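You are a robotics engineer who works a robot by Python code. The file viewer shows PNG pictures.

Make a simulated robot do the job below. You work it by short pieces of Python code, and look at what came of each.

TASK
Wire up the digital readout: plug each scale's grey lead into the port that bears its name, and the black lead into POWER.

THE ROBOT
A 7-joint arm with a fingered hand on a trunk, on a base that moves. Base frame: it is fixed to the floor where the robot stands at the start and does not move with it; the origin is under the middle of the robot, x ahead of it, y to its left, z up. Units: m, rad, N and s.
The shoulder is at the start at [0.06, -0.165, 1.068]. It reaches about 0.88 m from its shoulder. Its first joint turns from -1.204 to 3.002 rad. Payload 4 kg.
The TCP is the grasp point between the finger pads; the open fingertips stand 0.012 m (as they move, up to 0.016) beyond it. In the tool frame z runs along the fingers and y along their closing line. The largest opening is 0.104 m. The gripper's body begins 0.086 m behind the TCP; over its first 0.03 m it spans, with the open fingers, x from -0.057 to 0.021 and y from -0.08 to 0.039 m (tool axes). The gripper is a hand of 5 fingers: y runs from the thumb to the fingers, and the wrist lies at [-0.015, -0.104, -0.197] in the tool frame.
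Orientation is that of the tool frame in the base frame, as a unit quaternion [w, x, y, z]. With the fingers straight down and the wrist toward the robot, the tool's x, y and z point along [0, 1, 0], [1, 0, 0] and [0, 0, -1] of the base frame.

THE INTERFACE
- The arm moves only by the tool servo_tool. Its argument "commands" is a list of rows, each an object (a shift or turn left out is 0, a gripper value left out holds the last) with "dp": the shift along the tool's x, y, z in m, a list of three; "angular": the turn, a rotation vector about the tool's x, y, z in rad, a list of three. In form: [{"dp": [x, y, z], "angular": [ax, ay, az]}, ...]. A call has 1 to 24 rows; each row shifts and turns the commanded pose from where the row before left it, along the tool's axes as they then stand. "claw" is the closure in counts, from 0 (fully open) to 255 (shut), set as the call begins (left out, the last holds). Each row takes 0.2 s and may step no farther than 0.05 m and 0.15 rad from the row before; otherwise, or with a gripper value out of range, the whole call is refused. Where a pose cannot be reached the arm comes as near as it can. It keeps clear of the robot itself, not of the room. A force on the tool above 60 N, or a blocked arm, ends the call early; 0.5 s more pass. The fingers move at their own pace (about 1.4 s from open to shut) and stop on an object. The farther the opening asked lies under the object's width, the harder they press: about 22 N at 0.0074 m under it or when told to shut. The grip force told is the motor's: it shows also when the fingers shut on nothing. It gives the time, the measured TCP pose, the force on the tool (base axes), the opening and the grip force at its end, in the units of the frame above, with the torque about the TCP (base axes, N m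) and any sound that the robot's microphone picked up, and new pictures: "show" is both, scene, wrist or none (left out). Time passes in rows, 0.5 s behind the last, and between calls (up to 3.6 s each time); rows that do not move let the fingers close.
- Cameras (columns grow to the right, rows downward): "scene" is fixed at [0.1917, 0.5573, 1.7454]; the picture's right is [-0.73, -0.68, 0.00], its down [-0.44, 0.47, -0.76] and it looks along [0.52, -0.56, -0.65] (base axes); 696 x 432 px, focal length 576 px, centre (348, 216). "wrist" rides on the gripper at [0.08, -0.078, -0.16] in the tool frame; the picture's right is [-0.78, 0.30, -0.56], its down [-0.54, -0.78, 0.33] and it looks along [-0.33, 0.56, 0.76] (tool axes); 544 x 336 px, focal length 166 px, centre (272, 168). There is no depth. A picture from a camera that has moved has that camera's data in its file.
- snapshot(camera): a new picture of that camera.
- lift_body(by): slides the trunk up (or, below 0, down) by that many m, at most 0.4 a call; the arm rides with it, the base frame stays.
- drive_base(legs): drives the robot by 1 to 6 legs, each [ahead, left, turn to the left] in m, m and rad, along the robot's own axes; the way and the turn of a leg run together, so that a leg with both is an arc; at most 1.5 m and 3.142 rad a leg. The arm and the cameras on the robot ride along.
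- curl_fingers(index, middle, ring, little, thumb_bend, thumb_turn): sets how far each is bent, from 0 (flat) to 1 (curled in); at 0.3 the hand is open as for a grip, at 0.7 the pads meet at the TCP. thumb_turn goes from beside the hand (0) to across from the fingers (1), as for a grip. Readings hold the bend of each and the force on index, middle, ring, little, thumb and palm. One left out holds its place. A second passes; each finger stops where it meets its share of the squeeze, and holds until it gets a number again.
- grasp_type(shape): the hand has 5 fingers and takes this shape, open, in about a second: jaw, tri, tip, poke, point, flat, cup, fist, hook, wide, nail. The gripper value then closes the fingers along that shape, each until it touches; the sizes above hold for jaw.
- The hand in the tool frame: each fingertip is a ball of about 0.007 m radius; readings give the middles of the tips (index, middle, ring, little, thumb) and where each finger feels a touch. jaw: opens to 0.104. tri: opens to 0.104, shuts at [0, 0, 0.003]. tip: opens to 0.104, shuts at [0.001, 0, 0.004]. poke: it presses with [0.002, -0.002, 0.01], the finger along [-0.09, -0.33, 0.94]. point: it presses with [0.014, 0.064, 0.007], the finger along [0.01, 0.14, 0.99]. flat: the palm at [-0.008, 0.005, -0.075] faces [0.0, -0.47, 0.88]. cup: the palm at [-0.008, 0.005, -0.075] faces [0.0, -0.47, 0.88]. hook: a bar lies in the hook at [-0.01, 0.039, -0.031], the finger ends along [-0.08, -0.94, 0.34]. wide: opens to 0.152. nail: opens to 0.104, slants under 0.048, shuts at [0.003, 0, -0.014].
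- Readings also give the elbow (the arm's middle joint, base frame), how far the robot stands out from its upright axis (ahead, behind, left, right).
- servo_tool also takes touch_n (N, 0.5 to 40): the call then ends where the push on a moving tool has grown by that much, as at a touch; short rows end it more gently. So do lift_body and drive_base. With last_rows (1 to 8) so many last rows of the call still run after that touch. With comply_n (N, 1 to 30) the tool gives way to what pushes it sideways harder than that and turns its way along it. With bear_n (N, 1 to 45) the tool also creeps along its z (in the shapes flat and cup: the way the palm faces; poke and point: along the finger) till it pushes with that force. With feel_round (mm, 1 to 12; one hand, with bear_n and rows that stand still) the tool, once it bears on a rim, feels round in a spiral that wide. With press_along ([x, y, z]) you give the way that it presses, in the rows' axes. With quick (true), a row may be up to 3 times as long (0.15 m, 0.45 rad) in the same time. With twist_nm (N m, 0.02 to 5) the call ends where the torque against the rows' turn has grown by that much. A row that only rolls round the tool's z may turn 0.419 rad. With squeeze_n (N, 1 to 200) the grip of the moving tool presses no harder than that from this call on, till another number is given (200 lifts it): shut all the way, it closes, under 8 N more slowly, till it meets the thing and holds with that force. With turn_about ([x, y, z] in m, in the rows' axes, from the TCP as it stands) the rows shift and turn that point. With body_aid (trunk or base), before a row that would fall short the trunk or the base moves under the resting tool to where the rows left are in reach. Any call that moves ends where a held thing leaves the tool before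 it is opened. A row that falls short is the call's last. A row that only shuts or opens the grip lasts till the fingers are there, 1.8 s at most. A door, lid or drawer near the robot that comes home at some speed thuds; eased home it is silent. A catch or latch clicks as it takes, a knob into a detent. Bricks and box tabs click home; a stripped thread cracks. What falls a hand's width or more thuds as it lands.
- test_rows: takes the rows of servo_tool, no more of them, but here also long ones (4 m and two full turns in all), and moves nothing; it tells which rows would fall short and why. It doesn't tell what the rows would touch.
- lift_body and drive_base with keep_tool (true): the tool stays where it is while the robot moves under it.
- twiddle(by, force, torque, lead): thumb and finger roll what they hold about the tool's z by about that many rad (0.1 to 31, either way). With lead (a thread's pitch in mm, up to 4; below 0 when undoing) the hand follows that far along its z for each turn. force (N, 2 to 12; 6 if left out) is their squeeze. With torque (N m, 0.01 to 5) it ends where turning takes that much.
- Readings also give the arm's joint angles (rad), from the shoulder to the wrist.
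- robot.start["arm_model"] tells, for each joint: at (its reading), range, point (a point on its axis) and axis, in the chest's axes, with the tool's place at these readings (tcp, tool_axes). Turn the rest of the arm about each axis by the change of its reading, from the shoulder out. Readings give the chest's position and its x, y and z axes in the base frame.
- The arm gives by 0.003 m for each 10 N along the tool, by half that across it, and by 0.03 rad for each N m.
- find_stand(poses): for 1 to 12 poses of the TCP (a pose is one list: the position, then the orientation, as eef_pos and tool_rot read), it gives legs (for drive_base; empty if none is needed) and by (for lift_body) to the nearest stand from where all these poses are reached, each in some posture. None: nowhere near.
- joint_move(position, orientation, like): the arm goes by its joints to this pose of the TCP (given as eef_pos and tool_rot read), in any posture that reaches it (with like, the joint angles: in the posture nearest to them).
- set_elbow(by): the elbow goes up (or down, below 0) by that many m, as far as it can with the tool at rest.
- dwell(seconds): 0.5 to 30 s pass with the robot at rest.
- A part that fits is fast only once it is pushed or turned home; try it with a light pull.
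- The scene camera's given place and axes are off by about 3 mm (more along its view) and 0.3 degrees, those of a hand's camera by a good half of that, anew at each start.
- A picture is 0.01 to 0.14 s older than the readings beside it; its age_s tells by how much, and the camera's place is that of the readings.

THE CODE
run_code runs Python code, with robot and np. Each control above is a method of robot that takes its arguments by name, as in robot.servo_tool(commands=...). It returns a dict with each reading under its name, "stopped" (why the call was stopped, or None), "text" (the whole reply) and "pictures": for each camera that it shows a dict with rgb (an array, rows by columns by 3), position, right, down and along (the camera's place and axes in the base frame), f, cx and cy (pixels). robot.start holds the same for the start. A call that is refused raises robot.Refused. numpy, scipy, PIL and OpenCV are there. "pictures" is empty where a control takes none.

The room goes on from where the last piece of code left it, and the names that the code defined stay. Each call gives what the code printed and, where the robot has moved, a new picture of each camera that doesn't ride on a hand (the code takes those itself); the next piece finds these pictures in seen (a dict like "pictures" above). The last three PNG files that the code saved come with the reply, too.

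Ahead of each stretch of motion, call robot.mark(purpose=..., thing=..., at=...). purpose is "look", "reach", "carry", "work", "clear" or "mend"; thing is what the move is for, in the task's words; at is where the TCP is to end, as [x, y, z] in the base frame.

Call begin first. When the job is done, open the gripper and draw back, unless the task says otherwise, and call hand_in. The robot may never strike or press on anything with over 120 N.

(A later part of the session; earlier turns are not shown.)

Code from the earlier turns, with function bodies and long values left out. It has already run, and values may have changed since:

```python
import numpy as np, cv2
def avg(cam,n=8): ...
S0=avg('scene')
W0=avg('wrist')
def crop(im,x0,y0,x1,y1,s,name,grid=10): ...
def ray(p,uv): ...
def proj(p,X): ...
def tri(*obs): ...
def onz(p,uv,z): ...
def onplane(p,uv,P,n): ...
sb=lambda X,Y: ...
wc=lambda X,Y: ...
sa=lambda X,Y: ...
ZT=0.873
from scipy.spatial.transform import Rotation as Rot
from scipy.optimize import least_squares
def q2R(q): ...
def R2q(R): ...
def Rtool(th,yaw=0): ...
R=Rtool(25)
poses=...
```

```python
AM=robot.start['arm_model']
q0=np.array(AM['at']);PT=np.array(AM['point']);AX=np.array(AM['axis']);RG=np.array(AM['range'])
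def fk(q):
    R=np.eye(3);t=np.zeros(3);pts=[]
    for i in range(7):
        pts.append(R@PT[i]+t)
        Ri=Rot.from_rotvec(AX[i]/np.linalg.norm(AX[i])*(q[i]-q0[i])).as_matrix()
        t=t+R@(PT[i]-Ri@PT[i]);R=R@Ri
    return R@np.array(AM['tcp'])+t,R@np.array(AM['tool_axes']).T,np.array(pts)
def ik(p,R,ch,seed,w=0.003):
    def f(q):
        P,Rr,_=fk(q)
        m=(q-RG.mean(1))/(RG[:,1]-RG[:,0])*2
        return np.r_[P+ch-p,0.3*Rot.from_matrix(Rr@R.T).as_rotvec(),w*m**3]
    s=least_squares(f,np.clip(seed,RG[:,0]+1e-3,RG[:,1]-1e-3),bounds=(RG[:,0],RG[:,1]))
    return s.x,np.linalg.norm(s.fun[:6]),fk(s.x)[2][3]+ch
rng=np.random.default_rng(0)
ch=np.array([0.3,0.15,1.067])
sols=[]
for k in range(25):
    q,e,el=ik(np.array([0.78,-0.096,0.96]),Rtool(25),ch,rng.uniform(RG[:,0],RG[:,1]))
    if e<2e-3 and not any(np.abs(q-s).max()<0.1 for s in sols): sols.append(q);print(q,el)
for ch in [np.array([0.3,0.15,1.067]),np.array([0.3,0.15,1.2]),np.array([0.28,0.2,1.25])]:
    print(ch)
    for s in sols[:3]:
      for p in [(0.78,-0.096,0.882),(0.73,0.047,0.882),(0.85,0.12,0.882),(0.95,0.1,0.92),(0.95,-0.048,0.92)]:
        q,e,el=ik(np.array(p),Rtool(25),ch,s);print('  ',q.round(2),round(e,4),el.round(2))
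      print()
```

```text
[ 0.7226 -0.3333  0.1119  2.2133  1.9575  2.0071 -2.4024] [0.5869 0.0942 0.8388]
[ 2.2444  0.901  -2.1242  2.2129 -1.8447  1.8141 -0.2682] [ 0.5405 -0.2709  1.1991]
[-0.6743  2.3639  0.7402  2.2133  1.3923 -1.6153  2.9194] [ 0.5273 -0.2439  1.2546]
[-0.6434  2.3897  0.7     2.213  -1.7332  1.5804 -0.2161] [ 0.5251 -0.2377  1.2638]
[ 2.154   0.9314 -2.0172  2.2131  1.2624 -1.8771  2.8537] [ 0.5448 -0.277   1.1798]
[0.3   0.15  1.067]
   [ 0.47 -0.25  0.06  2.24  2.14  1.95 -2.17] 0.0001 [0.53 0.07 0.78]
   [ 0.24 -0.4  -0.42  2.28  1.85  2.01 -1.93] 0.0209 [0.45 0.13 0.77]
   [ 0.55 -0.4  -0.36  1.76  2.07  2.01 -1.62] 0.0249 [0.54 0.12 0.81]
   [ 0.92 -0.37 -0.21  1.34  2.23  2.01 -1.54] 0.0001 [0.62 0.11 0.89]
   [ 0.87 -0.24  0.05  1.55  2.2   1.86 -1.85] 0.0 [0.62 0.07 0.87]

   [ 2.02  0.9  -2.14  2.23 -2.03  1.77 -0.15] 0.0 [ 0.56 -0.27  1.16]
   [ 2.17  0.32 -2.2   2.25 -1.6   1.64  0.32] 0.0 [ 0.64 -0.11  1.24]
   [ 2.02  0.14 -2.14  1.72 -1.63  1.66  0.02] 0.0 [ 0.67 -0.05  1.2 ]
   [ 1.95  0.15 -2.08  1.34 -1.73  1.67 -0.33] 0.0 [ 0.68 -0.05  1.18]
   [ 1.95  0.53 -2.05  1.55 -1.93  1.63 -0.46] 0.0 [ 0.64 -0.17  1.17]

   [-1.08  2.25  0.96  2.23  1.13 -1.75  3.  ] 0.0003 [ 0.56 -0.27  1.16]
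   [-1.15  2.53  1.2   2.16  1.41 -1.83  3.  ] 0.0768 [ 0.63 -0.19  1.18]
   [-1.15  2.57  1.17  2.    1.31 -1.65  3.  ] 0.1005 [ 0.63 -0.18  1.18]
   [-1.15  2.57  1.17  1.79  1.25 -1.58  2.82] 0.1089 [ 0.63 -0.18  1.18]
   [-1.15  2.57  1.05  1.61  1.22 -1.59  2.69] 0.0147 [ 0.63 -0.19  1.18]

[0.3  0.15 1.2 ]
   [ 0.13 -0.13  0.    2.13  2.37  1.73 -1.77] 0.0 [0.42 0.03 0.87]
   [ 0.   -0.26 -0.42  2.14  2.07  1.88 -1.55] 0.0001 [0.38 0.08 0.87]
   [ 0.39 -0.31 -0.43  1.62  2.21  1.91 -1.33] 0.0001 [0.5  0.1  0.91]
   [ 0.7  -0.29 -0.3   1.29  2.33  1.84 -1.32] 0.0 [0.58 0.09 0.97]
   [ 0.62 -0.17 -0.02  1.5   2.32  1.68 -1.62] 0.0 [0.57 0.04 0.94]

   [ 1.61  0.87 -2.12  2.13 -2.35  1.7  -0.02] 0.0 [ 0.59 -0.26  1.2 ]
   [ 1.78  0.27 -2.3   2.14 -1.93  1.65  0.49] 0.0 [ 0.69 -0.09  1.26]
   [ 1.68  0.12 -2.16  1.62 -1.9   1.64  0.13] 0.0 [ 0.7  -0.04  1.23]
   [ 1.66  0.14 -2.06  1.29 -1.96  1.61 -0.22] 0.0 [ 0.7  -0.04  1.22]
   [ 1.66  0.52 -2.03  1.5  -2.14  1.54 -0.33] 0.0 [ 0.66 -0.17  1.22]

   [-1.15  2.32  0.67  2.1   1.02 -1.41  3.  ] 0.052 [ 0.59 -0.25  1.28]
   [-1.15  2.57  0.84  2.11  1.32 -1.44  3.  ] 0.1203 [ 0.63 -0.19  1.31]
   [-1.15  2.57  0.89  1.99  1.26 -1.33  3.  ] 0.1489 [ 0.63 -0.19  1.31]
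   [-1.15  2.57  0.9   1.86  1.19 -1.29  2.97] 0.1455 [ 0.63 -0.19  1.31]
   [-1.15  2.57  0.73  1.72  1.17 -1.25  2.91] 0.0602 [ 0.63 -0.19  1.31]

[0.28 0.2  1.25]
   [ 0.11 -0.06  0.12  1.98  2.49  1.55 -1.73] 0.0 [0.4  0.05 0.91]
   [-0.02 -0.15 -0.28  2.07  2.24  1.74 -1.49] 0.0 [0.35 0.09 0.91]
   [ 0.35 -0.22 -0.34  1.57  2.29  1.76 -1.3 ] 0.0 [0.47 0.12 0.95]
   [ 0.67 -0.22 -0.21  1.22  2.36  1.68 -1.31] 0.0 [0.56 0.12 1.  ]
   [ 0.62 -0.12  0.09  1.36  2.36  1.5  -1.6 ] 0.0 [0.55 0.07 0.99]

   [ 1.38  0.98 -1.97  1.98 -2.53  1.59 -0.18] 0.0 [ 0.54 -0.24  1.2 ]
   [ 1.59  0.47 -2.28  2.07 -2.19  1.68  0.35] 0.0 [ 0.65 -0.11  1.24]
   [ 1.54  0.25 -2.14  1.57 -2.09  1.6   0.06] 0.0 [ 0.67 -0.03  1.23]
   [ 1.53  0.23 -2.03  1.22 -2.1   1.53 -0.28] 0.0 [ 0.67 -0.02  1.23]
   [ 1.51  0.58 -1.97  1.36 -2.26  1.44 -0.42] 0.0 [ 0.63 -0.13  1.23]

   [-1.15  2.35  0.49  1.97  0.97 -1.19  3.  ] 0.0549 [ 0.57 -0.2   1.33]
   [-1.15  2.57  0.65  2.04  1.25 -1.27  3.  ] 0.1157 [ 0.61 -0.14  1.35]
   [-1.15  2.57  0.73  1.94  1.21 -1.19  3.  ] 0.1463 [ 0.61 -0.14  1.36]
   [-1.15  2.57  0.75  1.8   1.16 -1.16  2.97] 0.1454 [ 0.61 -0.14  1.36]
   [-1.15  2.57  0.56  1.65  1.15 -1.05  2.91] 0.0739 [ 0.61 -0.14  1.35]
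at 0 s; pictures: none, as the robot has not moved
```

```python
def margin(q): return np.minimum(q-RG[:,0],RG[:,1]-q).min()
def ik3(p,R,ch,seed,q3):
    def f(q):
        P,Rr,_=fk(q)
        return np.r_[P+ch-p,0.3*Rot.from_matrix(Rr@R.T).as_rotvec(),0.05*(q[2]-q3)]
    s=least_squares(f,seed)
    return s.x,np.linalg.norm(s.fun[:6]),fk(s.x)[2][3]+ch
for ch in [np.array([0.28,0.15,1.067]),np.array([0.28,0.15,1.25]),np.array([0.28,0.2,1.35])]:
  print(ch)
  for p in [(0.78,-0.096,0.882),(0.73,0.047,0.882),(0.95,0.1,0.92)]:
    q=np.array([0.13,-0.13,0,2.13,-0.77,-1.73,1.37])
    print(' ',p)
    for q3 in (0.4,0,-0.4,-0.8,-1.2,-1.6,-2.0):
        q,e,el=ik3(np.array(p),Rtool(25),ch,q,q3);print('    ',q.round(2),round(e,4),el.round(2),margin(q).round(2))
```

```text
[0.28  0.15  1.067]
  (0.78, -0.096, 0.882)
     [ 0.62 -0.69  0.4   2.16 -1.24 -1.5   0.79] 0.0 [0.51 0.19 0.86] -0.29
     [ 0.5  -0.13 -0.    2.16 -0.9  -2.03  1.08] 0.0 [0.52 0.03 0.78] -0.02
     [ 0.62  0.47 -0.4   2.16 -0.16 -2.37  1.77] 0.0 [ 0.53 -0.16  0.83] -0.36
     [ 0.89  0.79 -0.8   2.16  0.44 -2.31  2.34] 0.0 [ 0.54 -0.25  0.92] -0.3
     [ 1.22  0.93 -1.2   2.17  0.74 -2.16  2.62] 0.0 [ 0.55 -0.28  1.  ] -0.15
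     [ 1.56  0.96 -1.6   2.17  0.92 -2.    2.79] 0.0 [ 0.55 -0.28  1.06] 0.0
     [ 1.9   0.92 -2.    2.17  1.06 -1.82  2.91] 0.0 [ 0.55 -0.27  1.13] 0.09
  (0.73, 0.047, 0.882)
     [ 0.37 -1.54  0.4   2.19 -1.91 -0.89  1.22] 0.0 [0.36 0.32 1.06] -1.13
     [ 0.08 -1.35 -0.    2.19 -1.78 -1.08  1.16] 0.0 [0.37 0.32 0.99] -0.95
     [ 0.38 -0.36 -0.4   2.19 -1.24 -2.14  1.22] 0.0 [0.47 0.11 0.78] -0.14
     [ 0.76  0.22 -0.8   2.19 -0.24 -2.68  2.04] 0.0 [ 0.58 -0.08  0.84] -0.67
     [ 1.16  0.47 -1.2   2.19  0.78 -2.54  2.96] 0.0 [ 0.63 -0.15  0.95] -0.54
     [ 1.56  0.53 -1.6   2.19  1.18 -2.23  3.26] 0.0 [ 0.64 -0.17  1.06] -0.26
     [ 1.95  0.45 -2.    2.19  1.4  -1.87  3.38] 0.0 [ 0.63 -0.14  1.18] -0.37
  (0.95, 0.1, 0.92)
     [ 1.02 -0.74  0.4   1.24 -1.47 -1.6   1.48] 0.0 [0.57 0.21 0.95] -0.34
     [ 0.96 -0.5  -0.    1.24 -1.1  -1.85  1.56] 0.0 [0.59 0.15 0.91] -0.09
     [ 1.02 -0.22 -0.4   1.24 -0.61 -2.08  1.77] 0.0 [0.63 0.07 0.91] -0.07
     [ 1.18  0.02 -0.8   1.24 -0.03 -2.17  2.1 ] 0.0 [ 0.66 -0.01  0.95] -0.16
     [ 1.39  0.16 -1.2   1.24  0.51 -2.11  2.42] 0.0 [ 0.67 -0.05  1.02] -0.1
     [ 1.64  0.2  -1.6   1.24  0.95 -1.93  2.63] 0.0 [ 0.68 -0.06  1.09] 0.07
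     [ 1.88  0.14 -2.    1.24  1.33 -1.7   2.74] 0.0 [ 0.66 -0.05  1.16] 0.26
[0.28 0.15 1.25]
  (0.78, -0.096, 0.882)
     [ 0.21 -0.58  0.4   1.98 -1.   -1.2   1.16] 0.0 [0.42 0.17 0.97] -0.18
     [ 0.1  -0.1   0.    1.98 -0.74 -1.61  1.5 ] 0.0 [0.39 0.02 0.92] 0.3
     [ 0.21  0.41 -0.4   1.98 -0.32 -1.89  1.97] 0.0 [ 0.42 -0.14  0.95] 0.12
     [ 0.45  0.71 -0.8   1.98  0.06 -1.94  2.38] 0.0 [ 0.47 -0.23  1.02] 0.07
     [ 0.75  0.85 -1.2   1.98  0.32 -1.89  2.66] 0.0 [ 0.51 -0.26  1.08] 0.12
     [ 1.08  0.89 -1.6   1.98  0.51 -1.8   2.88] 0.0 [ 0.54 -0.27  1.14] 0.13
     [ 1.4   0.84 -2.    1.98  0.68 -1.67  3.07] 0.0 [ 0.57 -0.26  1.2 ] -0.06
  (0.73, 0.047, 0.882)
     [-0.   -1.21  0.4   2.   -1.58 -0.76  1.43] 0.0 [0.36 0.3  1.12] -0.81
     [-0.14 -0.83 -0.    2.   -1.37 -1.16  1.48] 0.0 [0.33 0.24 1.02] -0.43
     [ 0.   -0.2  -0.4   2.   -0.97 -1.8   1.74] 0.0 [0.36 0.06 0.92] 0.2
     [ 0.3   0.25 -0.8   2.   -0.43 -2.17  2.21] 0.0 [ 0.45 -0.09  0.94] -0.17
     [ 0.65  0.46 -1.2   2.    0.11 -2.24  2.72] 0.0 [ 0.53 -0.15  1.01] -0.23
     [ 1.01  0.52 -1.6   2.    0.54 -2.13  3.11] 0.0 [ 0.6  -0.17  1.09] -0.12
     [ 1.37  0.44 -2.    2.    0.87 -1.9   3.4 ] 0.0 [ 0.65 -0.14  1.18] -0.4
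  (0.95, 0.1, 0.92)
     [ 0.73 -0.67  0.4   1.12 -1.43 -1.34  1.75] 0.0 [0.53 0.19 1.06] -0.27
     [ 0.68 -0.46  0.    1.12 -1.08 -1.56  1.82] 0.0 [0.55 0.13 1.03] -0.05
     [ 0.73 -0.21 -0.4   1.12 -0.66 -1.76  1.99] 0.0 [0.57 0.06 1.02] 0.19
     [ 0.87 -0.01 -0.8   1.12 -0.19 -1.87  2.24] 0.0 [0.61 0.   1.04] 0.14
     [ 1.07  0.12 -1.2   1.12  0.27 -1.86  2.5 ] 0.0 [ 0.64 -0.04  1.09] 0.15
     [ 1.29  0.15 -1.6   1.12  0.68 -1.75  2.71] 0.0 [ 0.66 -0.05  1.16] 0.26
     [ 1.51  0.1  -2.    1.12  1.06 -1.57  2.86] 0.0 [ 0.68 -0.03  1.22] 0.14
[0.28 0.2  1.35]
  (0.78, -0.096, 0.882)
     [ 0.1  -0.33  0.4   1.75 -0.82 -1.1   1.37] 0.0 [0.39 0.14 1.03] 0.07
     [ 0.02  0.09 -0.    1.75 -0.58 -1.39  1.73] 0.0 [0.37 0.01 1.01] 0.49
     [ 0.1   0.49 -0.4   1.75 -0.27 -1.57  2.13] 0.0 [ 0.39 -0.12  1.05] 0.44
     [ 0.31  0.74 -0.8   1.75 -0.   -1.61  2.45] 0.0 [ 0.43 -0.18  1.11] 0.39
     [ 0.59  0.87 -1.2   1.75  0.19 -1.59  2.69] 0.0 [ 0.47 -0.21  1.16] 0.32
     [ 0.88  0.9  -1.6   1.75  0.35 -1.54  2.88] 0.0 [ 0.51 -0.22  1.21] 0.12
     [ 1.18  0.85 -2.    1.75  0.49 -1.45  3.07] 0.0 [ 0.55 -0.21  1.25] -0.06
  (0.73, 0.047, 0.882)
     [-0.05 -0.83  0.4   1.84 -1.28 -0.84  1.5 ] 0.0 [0.35 0.28 1.11] -0.43
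     [-0.15 -0.44  0.    1.84 -1.07 -1.23  1.69] 0.0 [0.31 0.18 1.04] -0.03
     [-0.05  0.05 -0.4   1.84 -0.73 -1.65  2.02] 0.0 [0.34 0.03 1.01] 0.36
     [ 0.19  0.39 -0.8   1.84 -0.34 -1.87  2.4 ] 0.0 [ 0.41 -0.08  1.04] 0.13
     [ 0.49  0.56 -1.2   1.84  0.01 -1.93  2.74] 0.0 [ 0.48 -0.13  1.09] 0.08
     [ 0.81  0.61 -1.6   1.84  0.31 -1.88  3.04] 0.0 [ 0.55 -0.14  1.15] -0.04
     [ 1.12  0.55 -2.    1.84  0.58 -1.76  3.31] 0.0 [ 0.61 -0.13  1.21] -0.31
  (0.95, 0.1, 0.92)
     [ 0.65 -0.52  0.4   0.99 -1.34 -1.19  1.86] 0.0 [0.53 0.2  1.12] -0.12
     [ 0.6  -0.32 -0.    0.99 -0.99 -1.38  1.95] 0.0 [0.54 0.14 1.1 ] 0.08
     [ 0.65 -0.12 -0.4   0.99 -0.61 -1.54  2.11] 0.0 [0.56 0.08 1.09] 0.28
     [ 0.76  0.05 -0.8   0.99 -0.21 -1.63  2.31] 0.0 [0.58 0.03 1.11] 0.38
     [ 0.93  0.16 -1.2   0.99  0.18 -1.63  2.52] 0.0 [ 0.61 -0.    1.15] 0.38
     [ 1.12  0.19 -1.6   0.99  0.54 -1.56  2.71] 0.0 [ 0.64 -0.01  1.2 ] 0.3
     [ 1.31  0.15 -2.    0.99  0.89 -1.42  2.86] 0.0 [0.66 0.   1.25] 0.14
at 0 s; pictures: none, as the robot has not moved
```

```python
robot.mark(purpose='reach',thing="cross scale's grey lead",at=[0.78,-0.096,0.882])
r=robot.drive_base(legs=[[0.29,0.18,0.0]]);print(r['text'])
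r=robot.lift_body(by=0.25,keep_tool=True);print(r['text'])
r=robot.grasp_type(shape='tip');print(r['text'])
LAST=r
W1=avg('wrist');crop(W1['rgb'],0,0,544,336,2,'c.png',0)
```

```text
time: 2.7
eef_pos: [0.5227, 0.3889, 1.29]
tool_rot: [-0.001, 0.706, 0.708, 0.0]
force: [-0.2, 0.0, 0.8]
wrist_torque: [-0.02, 0.03, 0.01]
gripper_width: 0.1037
finger_force: 0.0
shape: jaw
bend: [0.3, 0.3, 0.3, 0.3, 0.3, 0.97]
finger forces: [0.0, 0.0, 0.1, 0.1, 0.0, 0.0]
fingertips: [[0.006, 0.0574, 0.0027], [-0.0112, 0.0594, 0.004], [-0.0281, 0.0586, -0.0003], [-0.0432, 0.0577, -0.0195], [0.0004, -0.0594, 0.0028]]
joint angles: [2.665, -0.161, -1.143, 1.262, 1.927, -2.011, 1.6]
elbow: [0.4954, 0.0882, 1.3678]
trunk travel left (down, up): [-0.563, 0.347]
robot x, y, heading: [0.2892, 0.1814, 0.001]
stands out: [0.31, 0.24, 0.24, 0.24]
chest position: [0.2913, 0.1788, 1.0677]
chest axes: [[1.0, 0.0022, -0.0014], [-0.0022, 1.0, 0.0], [0.0014, 0.0, 1.0]]
time: 7.0
eef_pos: [0.5224, 0.3891, 1.2903]
tool_rot: [0.0, 0.706, 0.708, 0.0]
force: [-0.6, 0.0, -1.0]
wrist_torque: [-0.02, 0.01, 0.03]
gripper_width: 0.1037
finger_force: 0.0
shape: jaw
bend: [0.3, 0.3, 0.3, 0.3, 0.3, 0.97]
finger forces: [0.0, 0.0, 0.0, 0.0, 0.0, 0.1]
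fingertips: [[0.006, 0.0574, 0.0027], [-0.0112, 0.0594, 0.004], [-0.0281, 0.0586, -0.0003], [-0.0432, 0.0577, -0.0195], [0.0004, -0.0594, 0.0028]]
joint angles: [2.409, -0.201, -1.374, 1.955, 1.805, -1.642, 2.183]
elbow: [0.5664, 0.1, 1.5654]
trunk travel left (down, up): [-0.813, 0.097]
robot x, y, heading: [0.2894, 0.1816, 0.001]
stands out: [0.36, 0.24, 0.246, 0.24]
chest position: [0.2926, 0.1799, 1.3202]
chest axes: [[1.0, 0.0022, -0.0014], [-0.0022, 1.0, 0.0], [0.0014, 0.0, 1.0]]
time: 7.9
eef_pos: [0.5221, 0.3893, 1.2908]
tool_rot: [-0.001, 0.706, 0.708, 0.0]
force: [-0.4, 1.2, -0.3]
wrist_torque: [0.02, -0.04, -0.01]
gripper_width: 0.098
finger_force: 0.1
shape: tip
bend: [0.31, 0.9, 0.92, 0.93, 0.3, 0.97]
finger forces: [0.0, 0.0, 0.0, 0.1, 0.0, 0.0]
fingertips: [[0.0, 0.0584, 0.0021], [-0.0092, -0.0041, -0.0433], [-0.025, -0.0068, -0.051], [-0.0376, -0.0086, -0.0565], [0.0004, -0.0594, 0.0028]]
joint angles: [2.409, -0.201, -1.372, 1.955, 1.805, -1.644, 2.183]
elbow: [0.5664, 0.1, 1.5654]
trunk travel left (down, up): [-0.813, 0.097]
robot x, y, heading: [0.2894, 0.1816, 0.001]
stands out: [0.359, 0.24, 0.246, 0.24]
chest position: [0.2926, 0.1799, 1.3201]
chest axes: [[1.0, 0.0022, -0.0014], [-0.0022, 1.0, 0.0], [0.0014, 0.0, 1.0]]
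std 2.968654779643238
at 9 s; pictures: scene, c.png
```

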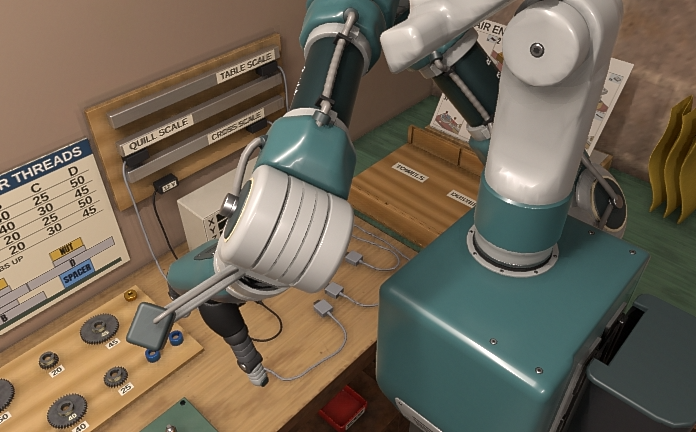

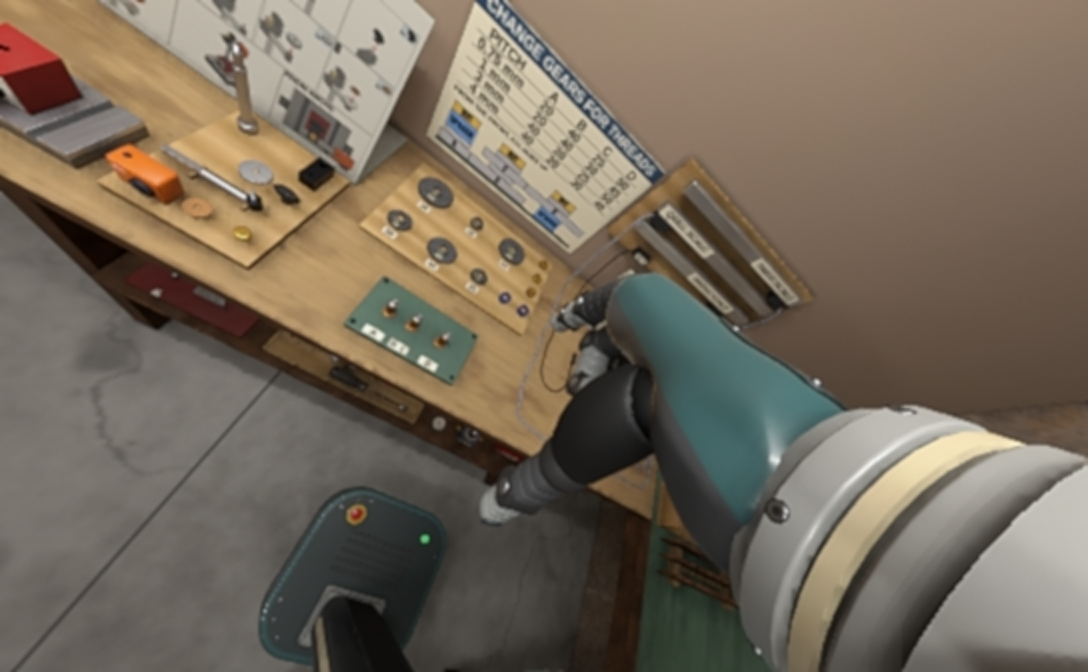

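```python
ch=np.array(LAST['chest position']);qn=np.array(LAST['joint angles'])
TH=30
for p in [(0.775,-0.096,0.95),(0.73,0.047,0.882),(0.85,0.12,0.882),(0.95,0.1,0.92),(0.95,-0.048,0.92)]:
    q=np.array([0.13,-0.13,0,2.13,-0.77,-1.73,1.37]);print(p)
    for q3 in (0,-0.3,-0.6,-0.9,-1.2):
        q,e,el=ik3(np.array(p),Rtool(TH),ch,q,q3);print('    ',q.round(2),round(e,4),el.round(2),margin(q).round(2))
qt,e,el=ik3(np.array([0.775,-0.096,0.95]),Rtool(TH,2),ch,np.array([0.13,-0.13,0,2.13,-0.77,-1.73,1.37]),-0.3)
for s in np.linspace(0,1,11):
    P,R,pts=fk(qn+(qt-qn)*s);print(round(s,1),P+ch,R[:,2].round(2),(pts[3]+ch).round(2),(pts[5]+ch).round(2))
def rows_to(p0,R0,wps,step=0.03,astep=0.12):
    rows=[];p=np.array(p0,float);R=R0.copy()
    for wp in wps:
        p1,R1=np.array(wp[0],float),wp[1]; st=wp[2] if len(wp)>2 else step
        rv=Rot.from_matrix(R.T@R1).as_rotvec()
        n=max(1,int(np.ceil(np.linalg.norm(p1-p)/st-1e-6)),int(np.ceil(np.linalg.norm(rv)/astep)))
        d=(p1-p)/n
        for i in range(n):
            rows.append({'dp':[float(v) for v in R.T@d],'angular':[float(v) for v in rv/n]})
            R=R@Rot.from_rotvec(rv/n).as_matrix();p=p+d
    return rows
rows=rows_to(LAST['eef_pos'],q2R(LAST['tool_rot']),[((0.775,-0.096,0.95),Rtool(TH,2))],0.045,0.14)
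print(len(rows),robot.test_rows(commands=rows)['text'])
```

```text
(0.775, -0.096, 0.95)
     [-0.    0.03  0.    2.06 -0.62 -1.55  1.6 ] 0.0 [0.37 0.   0.98] 0.43
     [ 0.06  0.45 -0.3   2.06 -0.34 -1.76  2.  ] 0.0 [ 0.39 -0.13  1.01] 0.25
     [ 0.23  0.73 -0.6   2.06 -0.09 -1.83  2.33] 0.0 [ 0.43 -0.2   1.07] 0.18
     [ 0.44  0.89 -0.9   2.06  0.1  -1.83  2.57] 0.0 [ 0.46 -0.24  1.12] 0.18
     [ 0.68  0.97 -1.2   2.06  0.24 -1.8   2.74] 0.0 [ 0.49 -0.25  1.16] 0.21
(0.73, 0.047, 0.882)
     [-0.25 -0.59  0.    1.94 -1.19 -1.08  1.69] 0.0 [0.3  0.21 1.04] -0.19
     [-0.18 -0.17 -0.3   1.94 -0.96 -1.48  1.91] 0.0 [0.31 0.08 0.99] 0.23
     [-0.01  0.18 -0.6   1.94 -0.68 -1.79  2.19] 0.0 [ 0.37 -0.04  0.98] 0.22
     [ 0.21  0.41 -0.9   1.94 -0.38 -1.96  2.49] 0.0 [ 0.43 -0.11  1.01] 0.05
     [ 0.46  0.54 -1.2   1.94 -0.1  -2.02  2.77] 0.0 [ 0.49 -0.14  1.05] -0.01
(0.85, 0.12, 0.882)
     [ 0.17 -0.56  0.    1.46 -1.27 -1.25  1.9 ] 0.0 [0.42 0.19 1.04] -0.16
     [ 0.21 -0.29 -0.3   1.46 -0.99 -1.51  2.03] 0.0 [0.44 0.12 1.01] 0.11
     [ 0.33 -0.05 -0.6   1.46 -0.67 -1.72  2.22] 0.0 [0.48 0.04 1.  ] 0.29
     [ 0.5   0.13 -0.9   1.46 -0.34 -1.85  2.45] 0.0 [ 0.52 -0.01  1.03] 0.16
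     [ 0.69  0.24 -1.2   1.46 -0.02 -1.89  2.69] 0.0 [ 0.57 -0.05  1.07] 0.12
(0.95, 0.1, 0.92)
     [ 0.52 -0.4  -0.    1.16 -1.08 -1.37  1.93] 0.0 [0.52 0.15 1.06] 0.0
     [ 0.55 -0.21 -0.3   1.16 -0.8  -1.53  2.05] 0.0 [0.54 0.09 1.05] 0.19
     [ 0.63 -0.03 -0.6   1.16 -0.49 -1.66  2.22] 0.0 [0.57 0.04 1.06] 0.35
     [ 0.76  0.1  -0.9   1.16 -0.18 -1.72  2.41] 0.0 [ 0.59 -0.    1.08] 0.29
     [ 0.91  0.19 -1.2   1.16  0.12 -1.73  2.59] 0.0 [ 0.62 -0.03  1.12] 0.28
(0.95, -0.048, 0.92)
     [ 0.47 -0.1   0.    1.34 -0.76 -1.36  1.76] 0.0 [0.52 0.05 1.03] 0.31
     [ 0.5   0.13 -0.3   1.34 -0.5  -1.5   1.96] 0.0 [ 0.53 -0.02  1.03] 0.51
     [ 0.6   0.31 -0.6   1.34 -0.24 -1.58  2.16] 0.0 [ 0.55 -0.08  1.06] 0.43
     [ 0.73  0.45 -0.9   1.34  0.01 -1.6   2.36] 0.0 [ 0.57 -0.12  1.1 ] 0.41
     [ 0.9   0.53 -1.2   1.34  0.22 -1.58  2.54] 0.0 [ 0.59 -0.14  1.14] 0.43
0.0 [0.5221 0.3894 1.2925] [ 0.  0. -1.] [0.57 0.1  1.57] [0.42 0.37 1.49]
0.1 [0.5422 0.4166 1.314 ] [-0.07  0.21 -0.97] [0.62 0.08 1.51] [0.45 0.35 1.51]
0.2 [0.5796 0.4316 1.3364] [-0.13  0.42 -0.9 ] [0.66 0.06 1.45] [0.5  0.32 1.52]
0.3 [0.6353 0.4296 1.3497] [-0.13  0.61 -0.78] [0.69 0.03 1.38] [0.56 0.29 1.51]
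0.4 [0.7042 0.407  1.3439] [-0.06  0.75 -0.66] [0.69 0.01 1.3 ] [0.61 0.26 1.48]
0.5 [0.7757 0.3621 1.312 ] [ 0.07  0.82 -0.57] [ 0.68 -0.02  1.22] [0.66 0.22 1.44]
0.6 [0.8358 0.2956 1.253 ] [ 0.24  0.81 -0.53] [ 0.64 -0.04  1.15] [0.69 0.18 1.38]
0.7 [0.8712 0.2107 1.1734] [ 0.4   0.71 -0.57] [ 0.59 -0.06  1.09] [0.71 0.14 1.31]
0.8 [0.8726 0.1124 1.0859] [ 0.51  0.54 -0.67] [ 0.53 -0.09  1.05] [0.71 0.09 1.24]
0.9 [0.8384 0.0076 1.0065] [ 0.55  0.3  -0.78] [ 0.46 -0.11  1.02] [0.69 0.05 1.17]
1.0 [ 0.775 -0.096  0.95 ] [ 0.5   0.02 -0.87] [ 0.39 -0.13  1.02] [0.66 0.   1.11]
15 would fall short: row 7, 8 (row 7: joint 4, 7 at its end (1 is at the shoulder); short by 0.011 m and 0.017 rad; another posture of the arm reaches the last pose; with body_aid the robot looks for a place from which the rows are in reach)
fingertips at the last pose, as now bent (base frame): [[0.777, -0.154, 0.948], [0.743, -0.093, 0.986], [0.725, -0.09, 0.985], [0.712, -0.089, 0.985], [0.773, -0.036, 0.948]]
at 11 s; pictures: scene
```

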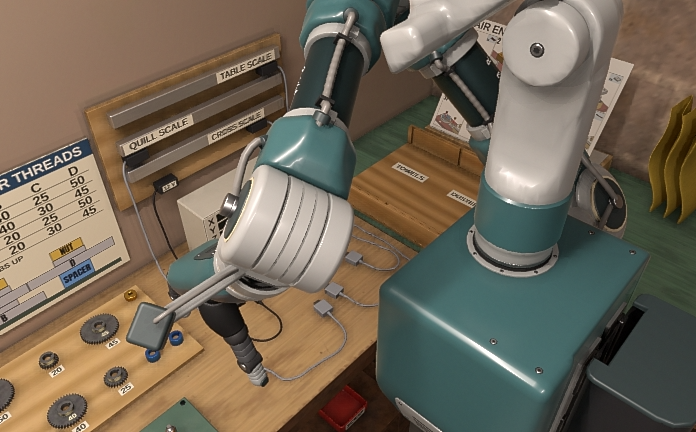

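```python
def show(r):
    global LAST
    LAST=r
    print({k:r.get(k) for k in ['stopped','eef_pos','force','wrist_torque','gripper_width','finger_force','finger forces','joint angles']})
    R=q2R(r['tool_rot']);print('  rot dev from nominal (deg, base xyz)',np.degrees(Rot.from_matrix(R@Rtool(TH).T).as_rotvec()).round(2),'tips',r['fingertips'][0],r['fingertips'][4])
    known=['time','eef_pos','tool_rot','force','wrist_torque','gripper_width','finger_force','shape','bend','finger forces','fingertips','joint angles','elbow','trunk travel','robot x','stands out','chest']
    for l in r['text'].split('\n'):
        if not any(l.startswith(k+':') or (k in('trunk travel','robot x','chest') and l.startswith(k)) for k in known): print('  >',l)
PH=np.array([0.76,-0.096,0.965])
qt,e,el=ik3(PH,Rtool(TH,2),ch,qt,-0.35)
r=robot.joint_move(position=list(PH),orientation=R2q(Rtool(TH,2)),like=[float(v) for v in qt]);show(r)
W2=avg('wrist');crop(W2['rgb'],0,0,544,336,2,'c.png',0)
print(W2['position'])
```

```text
{'stopped': None, 'eef_pos': [0.7596, -0.0968, 0.9651], 'force': [0.0, -0.3, -0.4], 'wrist_torque': [0.02, -0.01, -0.03], 'gripper_width': 0.098, 'finger_force': 0.1, 'finger forces': [0.0, 0.0, 0.0, 0.0, 0.0, 0.0], 'joint angles': [0.066, 0.559, -0.356, 2.154, -0.255, -1.822, 2.056]}
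  rot dev from nominal (deg, base xyz) [-0.01 -0.02  2.25] tips [0.0, 0.0584, 0.0021] [-0.0002, -0.0593, 0.0016]
std 5.192569527970075
[ 0.7465 -0.0192  1.1429]
at 20 s; pictures: scene, c.png
```

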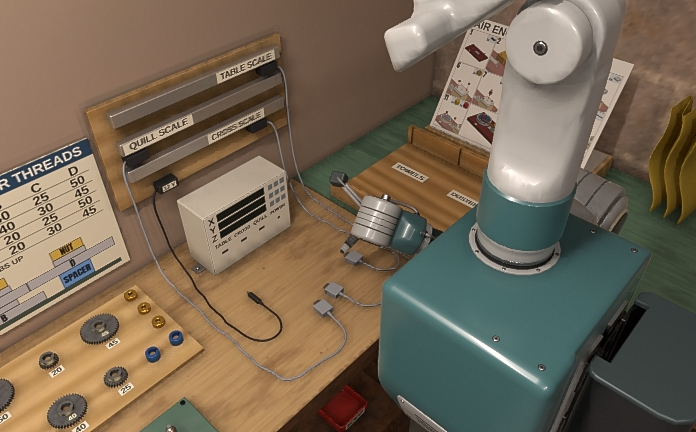

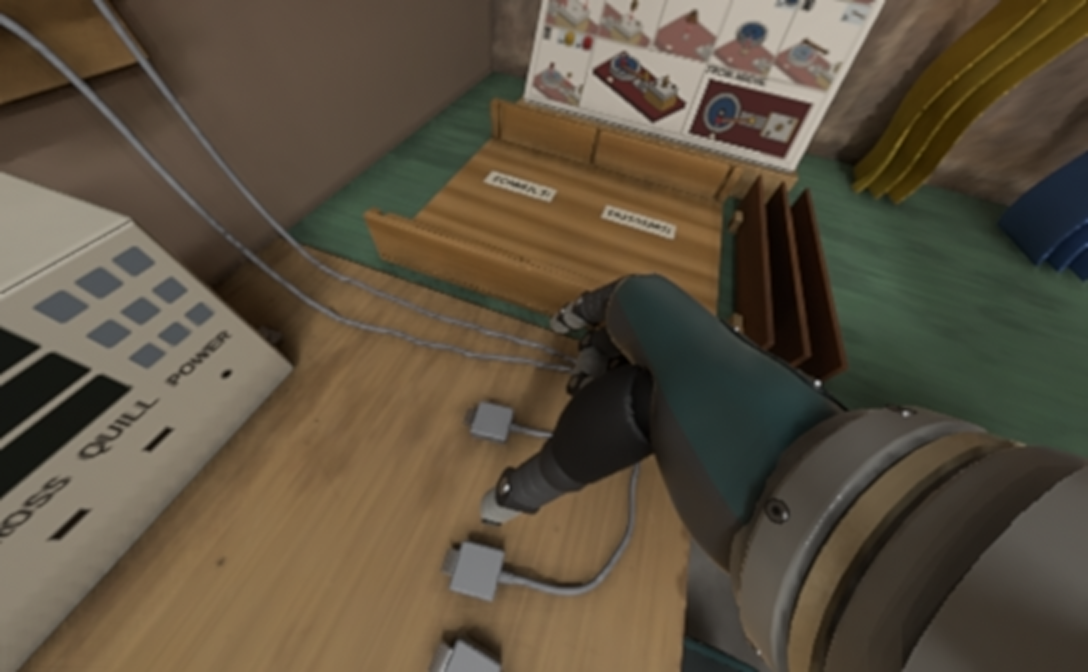

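```python
W2=avg('wrist',30)
crop(W2['rgb'],215,185,285,245,16,'a.png',5)
crop(W2['rgb'],205,255,285,336,14,'b.png',5)
crop(W2['rgb'],0,160,160,290,7,'c.png',10)
```

```text
std 4.390631841484317
at 25 s; pictures: a.png, b.png, c.png
```

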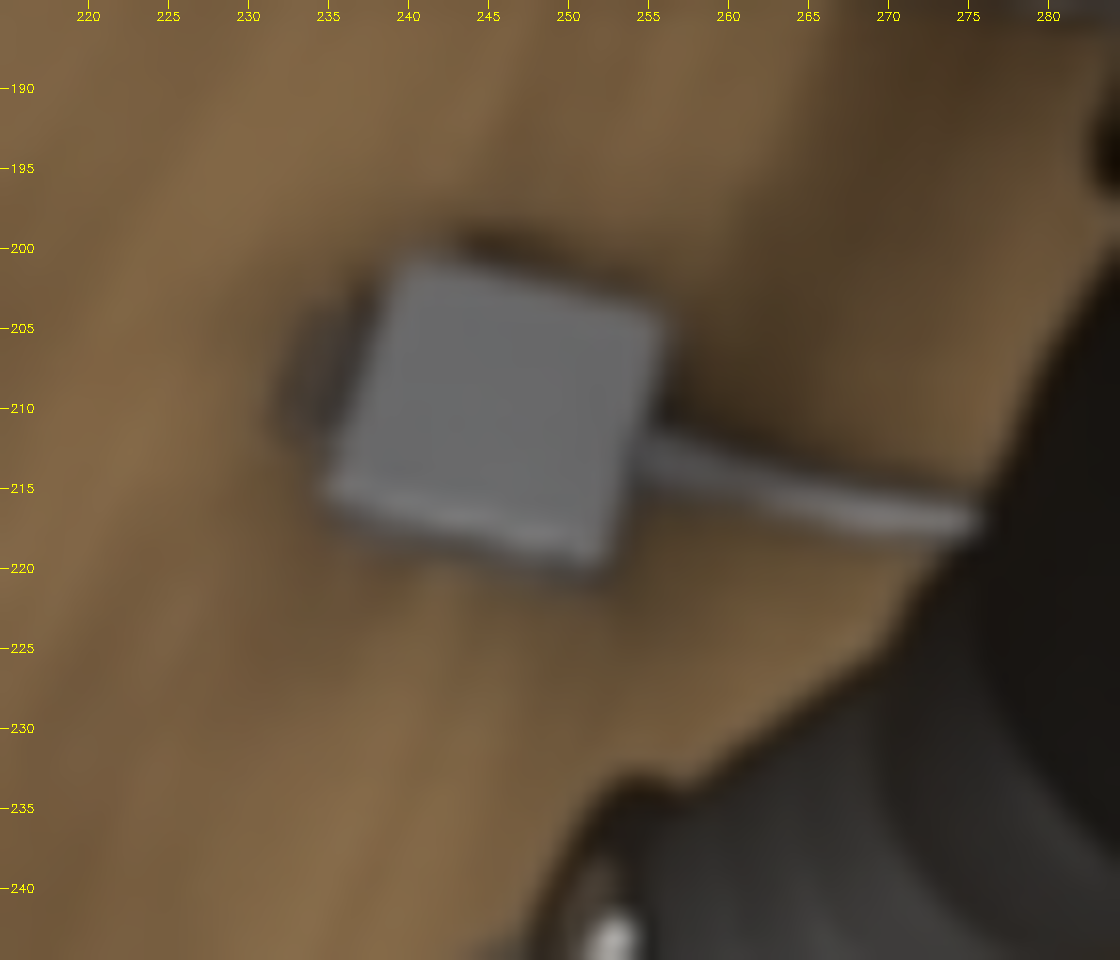

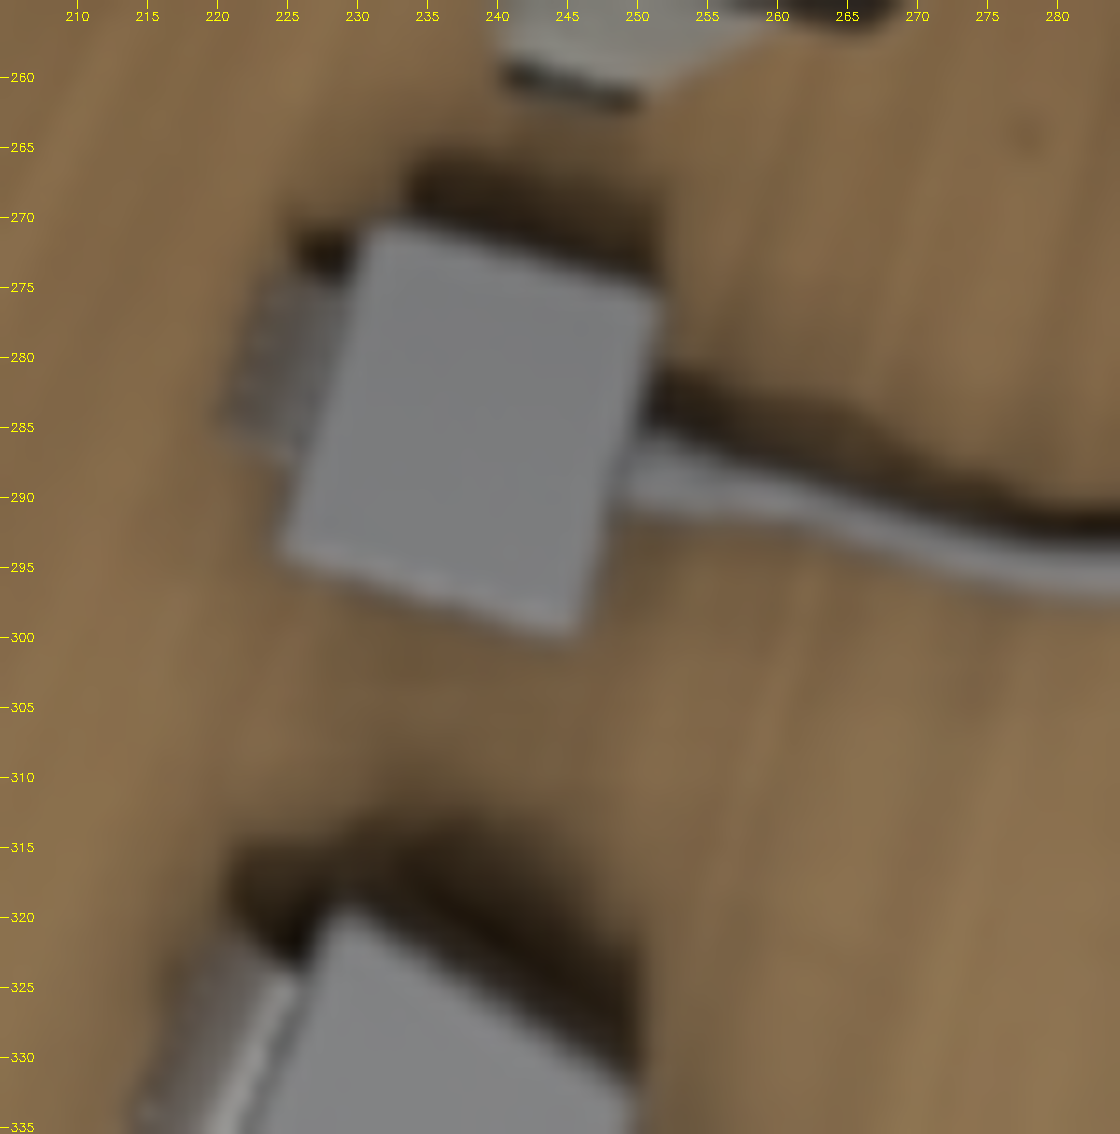

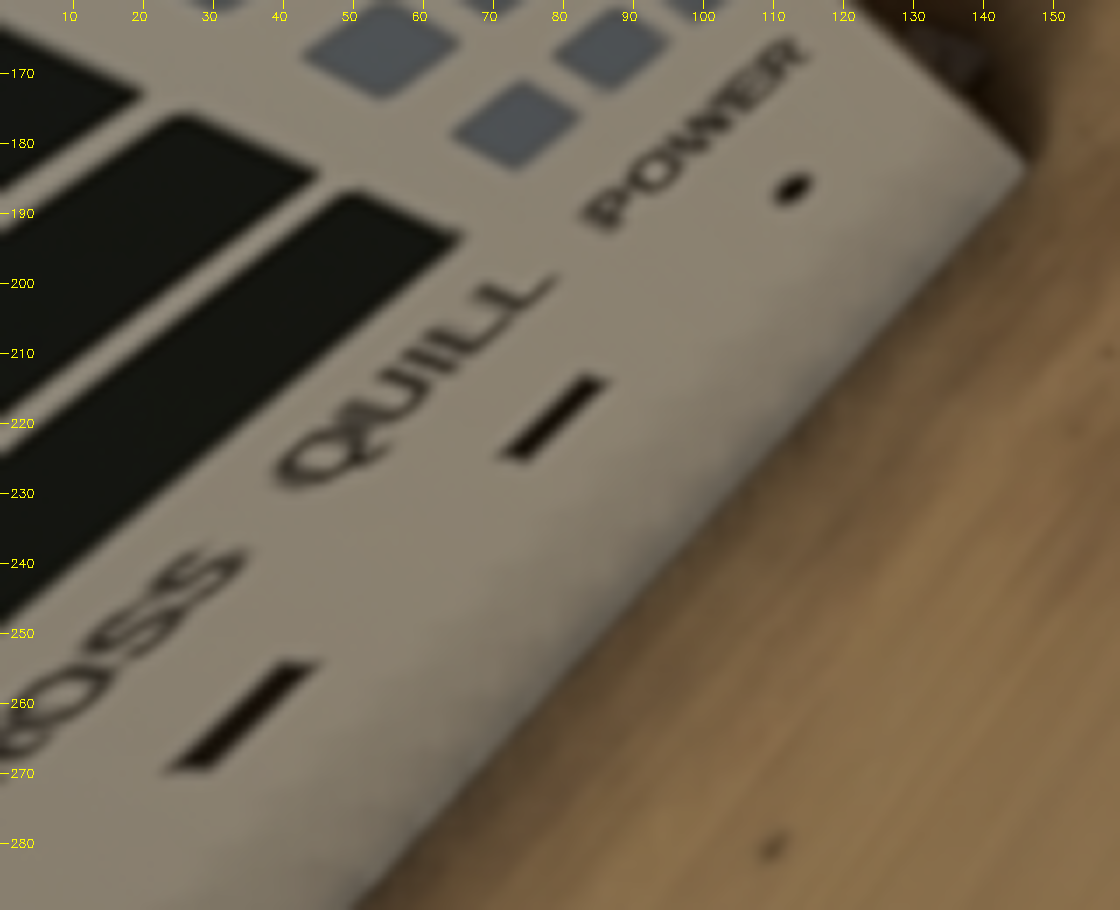

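```python
def blob(p,uv,rad=6,frac=0.5):
    g=p['rgb'].astype(float).mean(2)
    x0=max(0,int(uv[0])-rad);y0=max(0,int(uv[1])-rad);s=8
    c=cv2.resize(g[y0:int(uv[1])+rad+1,x0:int(uv[0])+rad+1],None,fx=s,fy=s,interpolation=cv2.INTER_CUBIC)
    X,Y=int((uv[0]-x0)*s),int((uv[1]-y0)*s)
    win=c[max(0,Y-12):Y+13,max(0,X-12):X+13];j=np.unravel_index(win.argmin(),win.shape);Y=max(0,Y-12)+j[0];X=max(0,X-12)+j[1]
    bg=np.percentile(c,75);t=c[Y,X]+(bg-c[Y,X])*frac
    n,l=cv2.connectedComponents((c<t).astype(np.uint8));m=l==l[Y,X]
    ys,xs=np.nonzero(m)
    return np.array([x0+(xs.mean()+.5)/s,y0+(ys.mean()+.5)/s])
VIEWS={'S':S0,'W0':W0,'W2':W2}
OBS={}
def add(n,v,uv,sig=0.3): OBS.setdefault(n,{})[v]=(np.array(uv,float),sig)
w2c=lambda X,Y:np.array([X/7,160+Y/7])
for n,a,b,c in [('table',sb(441,812),wc(545,438),None),('cross',sb(591,717),wc(596,484),w2c(243,717)),('quill',sb(735,625),wc(646,530),w2c(553,419)),('pow',sb(870,538),wc(694,572),w2c(793,190))]:
    add(n,'S',blob(S0,a,5),0.2);add(n,'W0',blob(W0,b,2),0.3)
    if c is not None: add(n,'W2',blob(W2,c,14),0.2)
keysS=[(800,297),(847,268),(893,240),(808,364),(854,335),(899,306),(815,429),(861,400),(905,371)]
keysW=[(60,306),(100,283),(133,261),(108,333),(141,310),(169,290),(147,355),(175,334),(199,314)]
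for i,(a,b) in enumerate(zip(keysS,keysW)):
    add('k%d'%i,'S',blob(S0,sb(*a),4),0.2);add('k%d'%i,'W2',blob(W2,np.array(b)/2,14),0.2)
add('spot','S',blob(S0,sb(750,946),3));add('spot','W2',blob(W2,w2c(772,848),5))
add('br','S',sb(965,603),0.5);add('br','W2',w2c(1032,168),0.5);add('br','W0',wc(690,630),0.7)
pa=lambda X,Y:np.array([215+X/16,185+Y/16]);pb=lambda X,Y:np.array([205+X/14,255+Y/14])
cS=[np.array([335+X/24,240+Y/24]) for X,Y in [(250,415),(425,240),(672,378),(497,552)]]
cW=[pa(*c) for c in [(325,492),(400,250),(670,315),(603,563)]]
tS=[np.array([305+X/20,275+Y/20]) for X,Y in [(390,290),(555,130),(778,255),(612,415)]]
tW=[pb(*c) for c in [(275,552),(368,215),(665,292),(578,645)]]
for i in range(4):
    add('c%d'%i,'S',cS[i],0.5);add('c%d'%i,'W2',cW[i],0.5);add('t%d'%i,'S',tS[i],0.5);add('t%d'%i,'W2',tW[i],0.5)
def corr(p,d):
    B=np.array([p['right'],p['down'],p['along']]).T
    U,_,Vt=np.linalg.svd(B);B=U@Vt
    B2=B@Rot.from_rotvec(d[3:6]).as_matrix()
    q=dict(p);q['position']=np.array(p['position'])+B@d[:3];q['right'],q['down'],q['along']=B2.T
    return q
def ba(verbose=True,extra=None):
    names=[n for n in OBS if len(OBS[n])>1]
    X0=np.array([tri(*[(VIEWS[v],o[0]) for v,o in OBS[n].items()])[0] for n in names])
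    wv=[v for v in VIEWS if v!='S']
    def cams(x):
        C={'S':corr(S0,x[:6])}
        for i,v in enumerate(wv): C[v]=corr(VIEWS[v],x[6:12]+x[12+6*i:18+6*i])
        return C
    k=12+6*len(wv)
    def f(x):
        C=cams(x);X=x[k:].reshape(-1,3)
        res=[x[:6]/[.002,.002,.004,.003,.003,.003],x[6:12]/[.0012,.0012,.002,.002,.002,.002],(x[12:k].reshape(-1,6)/[.0004,.0004,.0004,.0015,.0015,.0015]).ravel()]
        for n,P in zip(names,X):
            for v,(uv,s) in OBS[n].items(): res.append((proj(C[v],P)-uv)/s)
        if extra: res.append(extra(x,dict(zip(names,X)),C))
        return np.concatenate(res)
    s=least_squares(f,np.r_[np.zeros(k),X0.ravel()],x_scale=1e-3,loss='soft_l1',f_scale=2)
    X=dict(zip(names,s.x[k:].reshape(-1,3)));C=cams(s.x)
    if verbose:
        print('scene',s.x[:6],'wrist',s.x[6:12],'cost',s.cost)
        for n in names: print(n,X[n],{v:(proj(C[v],X[n])-o[0]).round(1).tolist() for v,o in OBS[n].items()})
    return X,C,s.x
X,C,xx=ba()
```

```text
scene [-0.0011  0.     -0.0005 -0.0011 -0.0029  0.0009] wrist [ 0.0007  0.0004  0.0003  0.0003  0.0014 -0.0001] cost 5.334222693836416
table [0.9783 0.0955 0.9072] {'S': [0.0, -0.0], 'W0': [-0.1, 0.0]}
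cross [0.9771 0.0459 0.9087] {'S': [-0.0, -0.0], 'W0': [0.1, 0.0], 'W2': [0.0, 0.0]}
quill [ 0.9774 -0.0042  0.9083] {'S': [-0.0, 0.0], 'W0': [0.1, -0.0], 'W2': [0.0, 0.0]}
pow [ 0.9775 -0.0545  0.9083] {'S': [-0.0, 0.1], 'W0': [0.2, 0.0], 'W2': [-0.0, -0.0]}
k0 [ 0.9788 -0.0405  1.0004] {'S': [-0.0, -0.1], 'W2': [0.0, 0.0]}
k1 [ 0.9787 -0.0571  1.0004] {'S': [-0.0, -0.0], 'W2': [0.0, 0.0]}
k2 [ 0.9787 -0.0738  1.0004] {'S': [-0.0, 0.0], 'W2': [-0.0, -0.0]}
k3 [ 0.9787 -0.0405  0.9779] {'S': [-0.0, -0.0], 'W2': [0.0, 0.0]}
k4 [ 0.9786 -0.0571  0.978 ] {'S': [0.0, 0.0], 'W2': [-0.0, -0.0]}
k5 [ 0.9789 -0.0738  0.9777] {'S': [-0.0, -0.0], 'W2': [0.0, 0.0]}
k6 [ 0.9784 -0.0405  0.9556] {'S': [0.0, 0.0], 'W2': [-0.0, -0.0]}
k7 [ 0.9782 -0.057   0.9558] {'S': [0.0, 0.1], 'W2': [-0.0, -0.0]}
k8 [ 0.9788 -0.0738  0.9552] {'S': [0.0, 0.0], 'W2': [-0.0, -0.0]}
spot [0.9212 0.0447 0.8583] {'S': [-0.0, -0.0], 'W2': [0.0, 0.0]}
br [ 0.9769 -0.0869  0.8628] {'S': [0.4, 0.2], 'W2': [-0.3, -0.2], 'W0': [-1.0, 0.2]}
c0 [ 0.8056 -0.0888  0.8723] {'S': [-0.1, 0.0], 'W2': [0.1, -0.0]}
t0 [0.7732 0.0074 0.8713] {'S': [0.1, 0.0], 'W2': [-0.1, 0.0]}
c1 [ 0.8095 -0.1153  0.8728] {'S': [-0.5, 0.1], 'W2': [0.3, -0.1]}
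t1 [ 0.777  -0.0192  0.8716] {'S': [-0.4, -0.0], 'W2': [0.2, -0.0]}
c2 [ 0.7807 -0.1188  0.8722] {'S': [0.1, -0.0], 'W2': [-0.1, 0.1]}
t2 [ 0.7475 -0.0228  0.8714] {'S': [0.0, -0.0], 'W2': [-0.0, 0.0]}
c3 [ 0.7771 -0.092   0.8722] {'S': [0.3, -0.0], 'W2': [-0.2, 0.1]}
t3 [0.7444 0.0045 0.8719] {'S': [0.1, 0.0], 'W2': [-0.1, 0.0]}
at 25 s; pictures: none, as the robot has not moved
```

```python
def go(wps,step=0.03,astep=0.12,start=None,pad=0,**kw):
    p0,R0=(np.array(LAST['eef_pos']),q2R(LAST['tool_rot'])) if start is None else start
    rows=rows_to(p0,R0,wps,step,astep)+[{'dp':[0,0,0]}]*pad
    r=robot.servo_tool(commands=rows,**kw);show(r);return r
robot.mark(purpose='reach',thing="cross scale's grey lead",at=[0.790,-0.104,0.873])
r=go([((0.789,-0.104,0.903),Rtool(TH,7))],step=0.015,claw=140)
W3=avg('wrist',20);VIEWS['W3']=W3
crop(W3['rgb'],0,0,544,336,2,'c.png',0)
crop(W3['rgb'],215,170,305,255,12,'a.png',5)
print(r['fingertips'],r['bend'])
```

```text
{'stopped': None, 'eef_pos': [0.7903, -0.1044, 0.9027], 'force': [0.3, -0.1, -0.1], 'wrist_torque': [0.01, -0.02, 0.0], 'gripper_width': 0.0467, 'finger_force': 0.1, 'finger forces': [0.0, 0.0, 0.0, 0.0, 0.1, 0.0], 'joint angles': [0.047, 0.548, -0.374, 1.951, -0.26, -1.567, 2.073]}
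  rot dev from nominal (deg, base xyz) [-0.11  0.17  6.62] tips [0.0002, 0.0307, 0.0038] [0.0002, -0.0319, 0.0037]
  > joints allow a turn about the tool's z of: [3.84, -6.283]
std 3.471016854471739
[[0.0002, 0.0307, 0.0038], [-0.0097, -0.0041, -0.0468], [-0.0252, -0.0068, -0.0556], [-0.0359, -0.0085, -0.0624], [0.0002, -0.0319, 0.0037]] [0.52, 0.93, 0.95, 0.96, 0.52, 1.0]
at 27 s; pictures: scene, c.png, a.png
```

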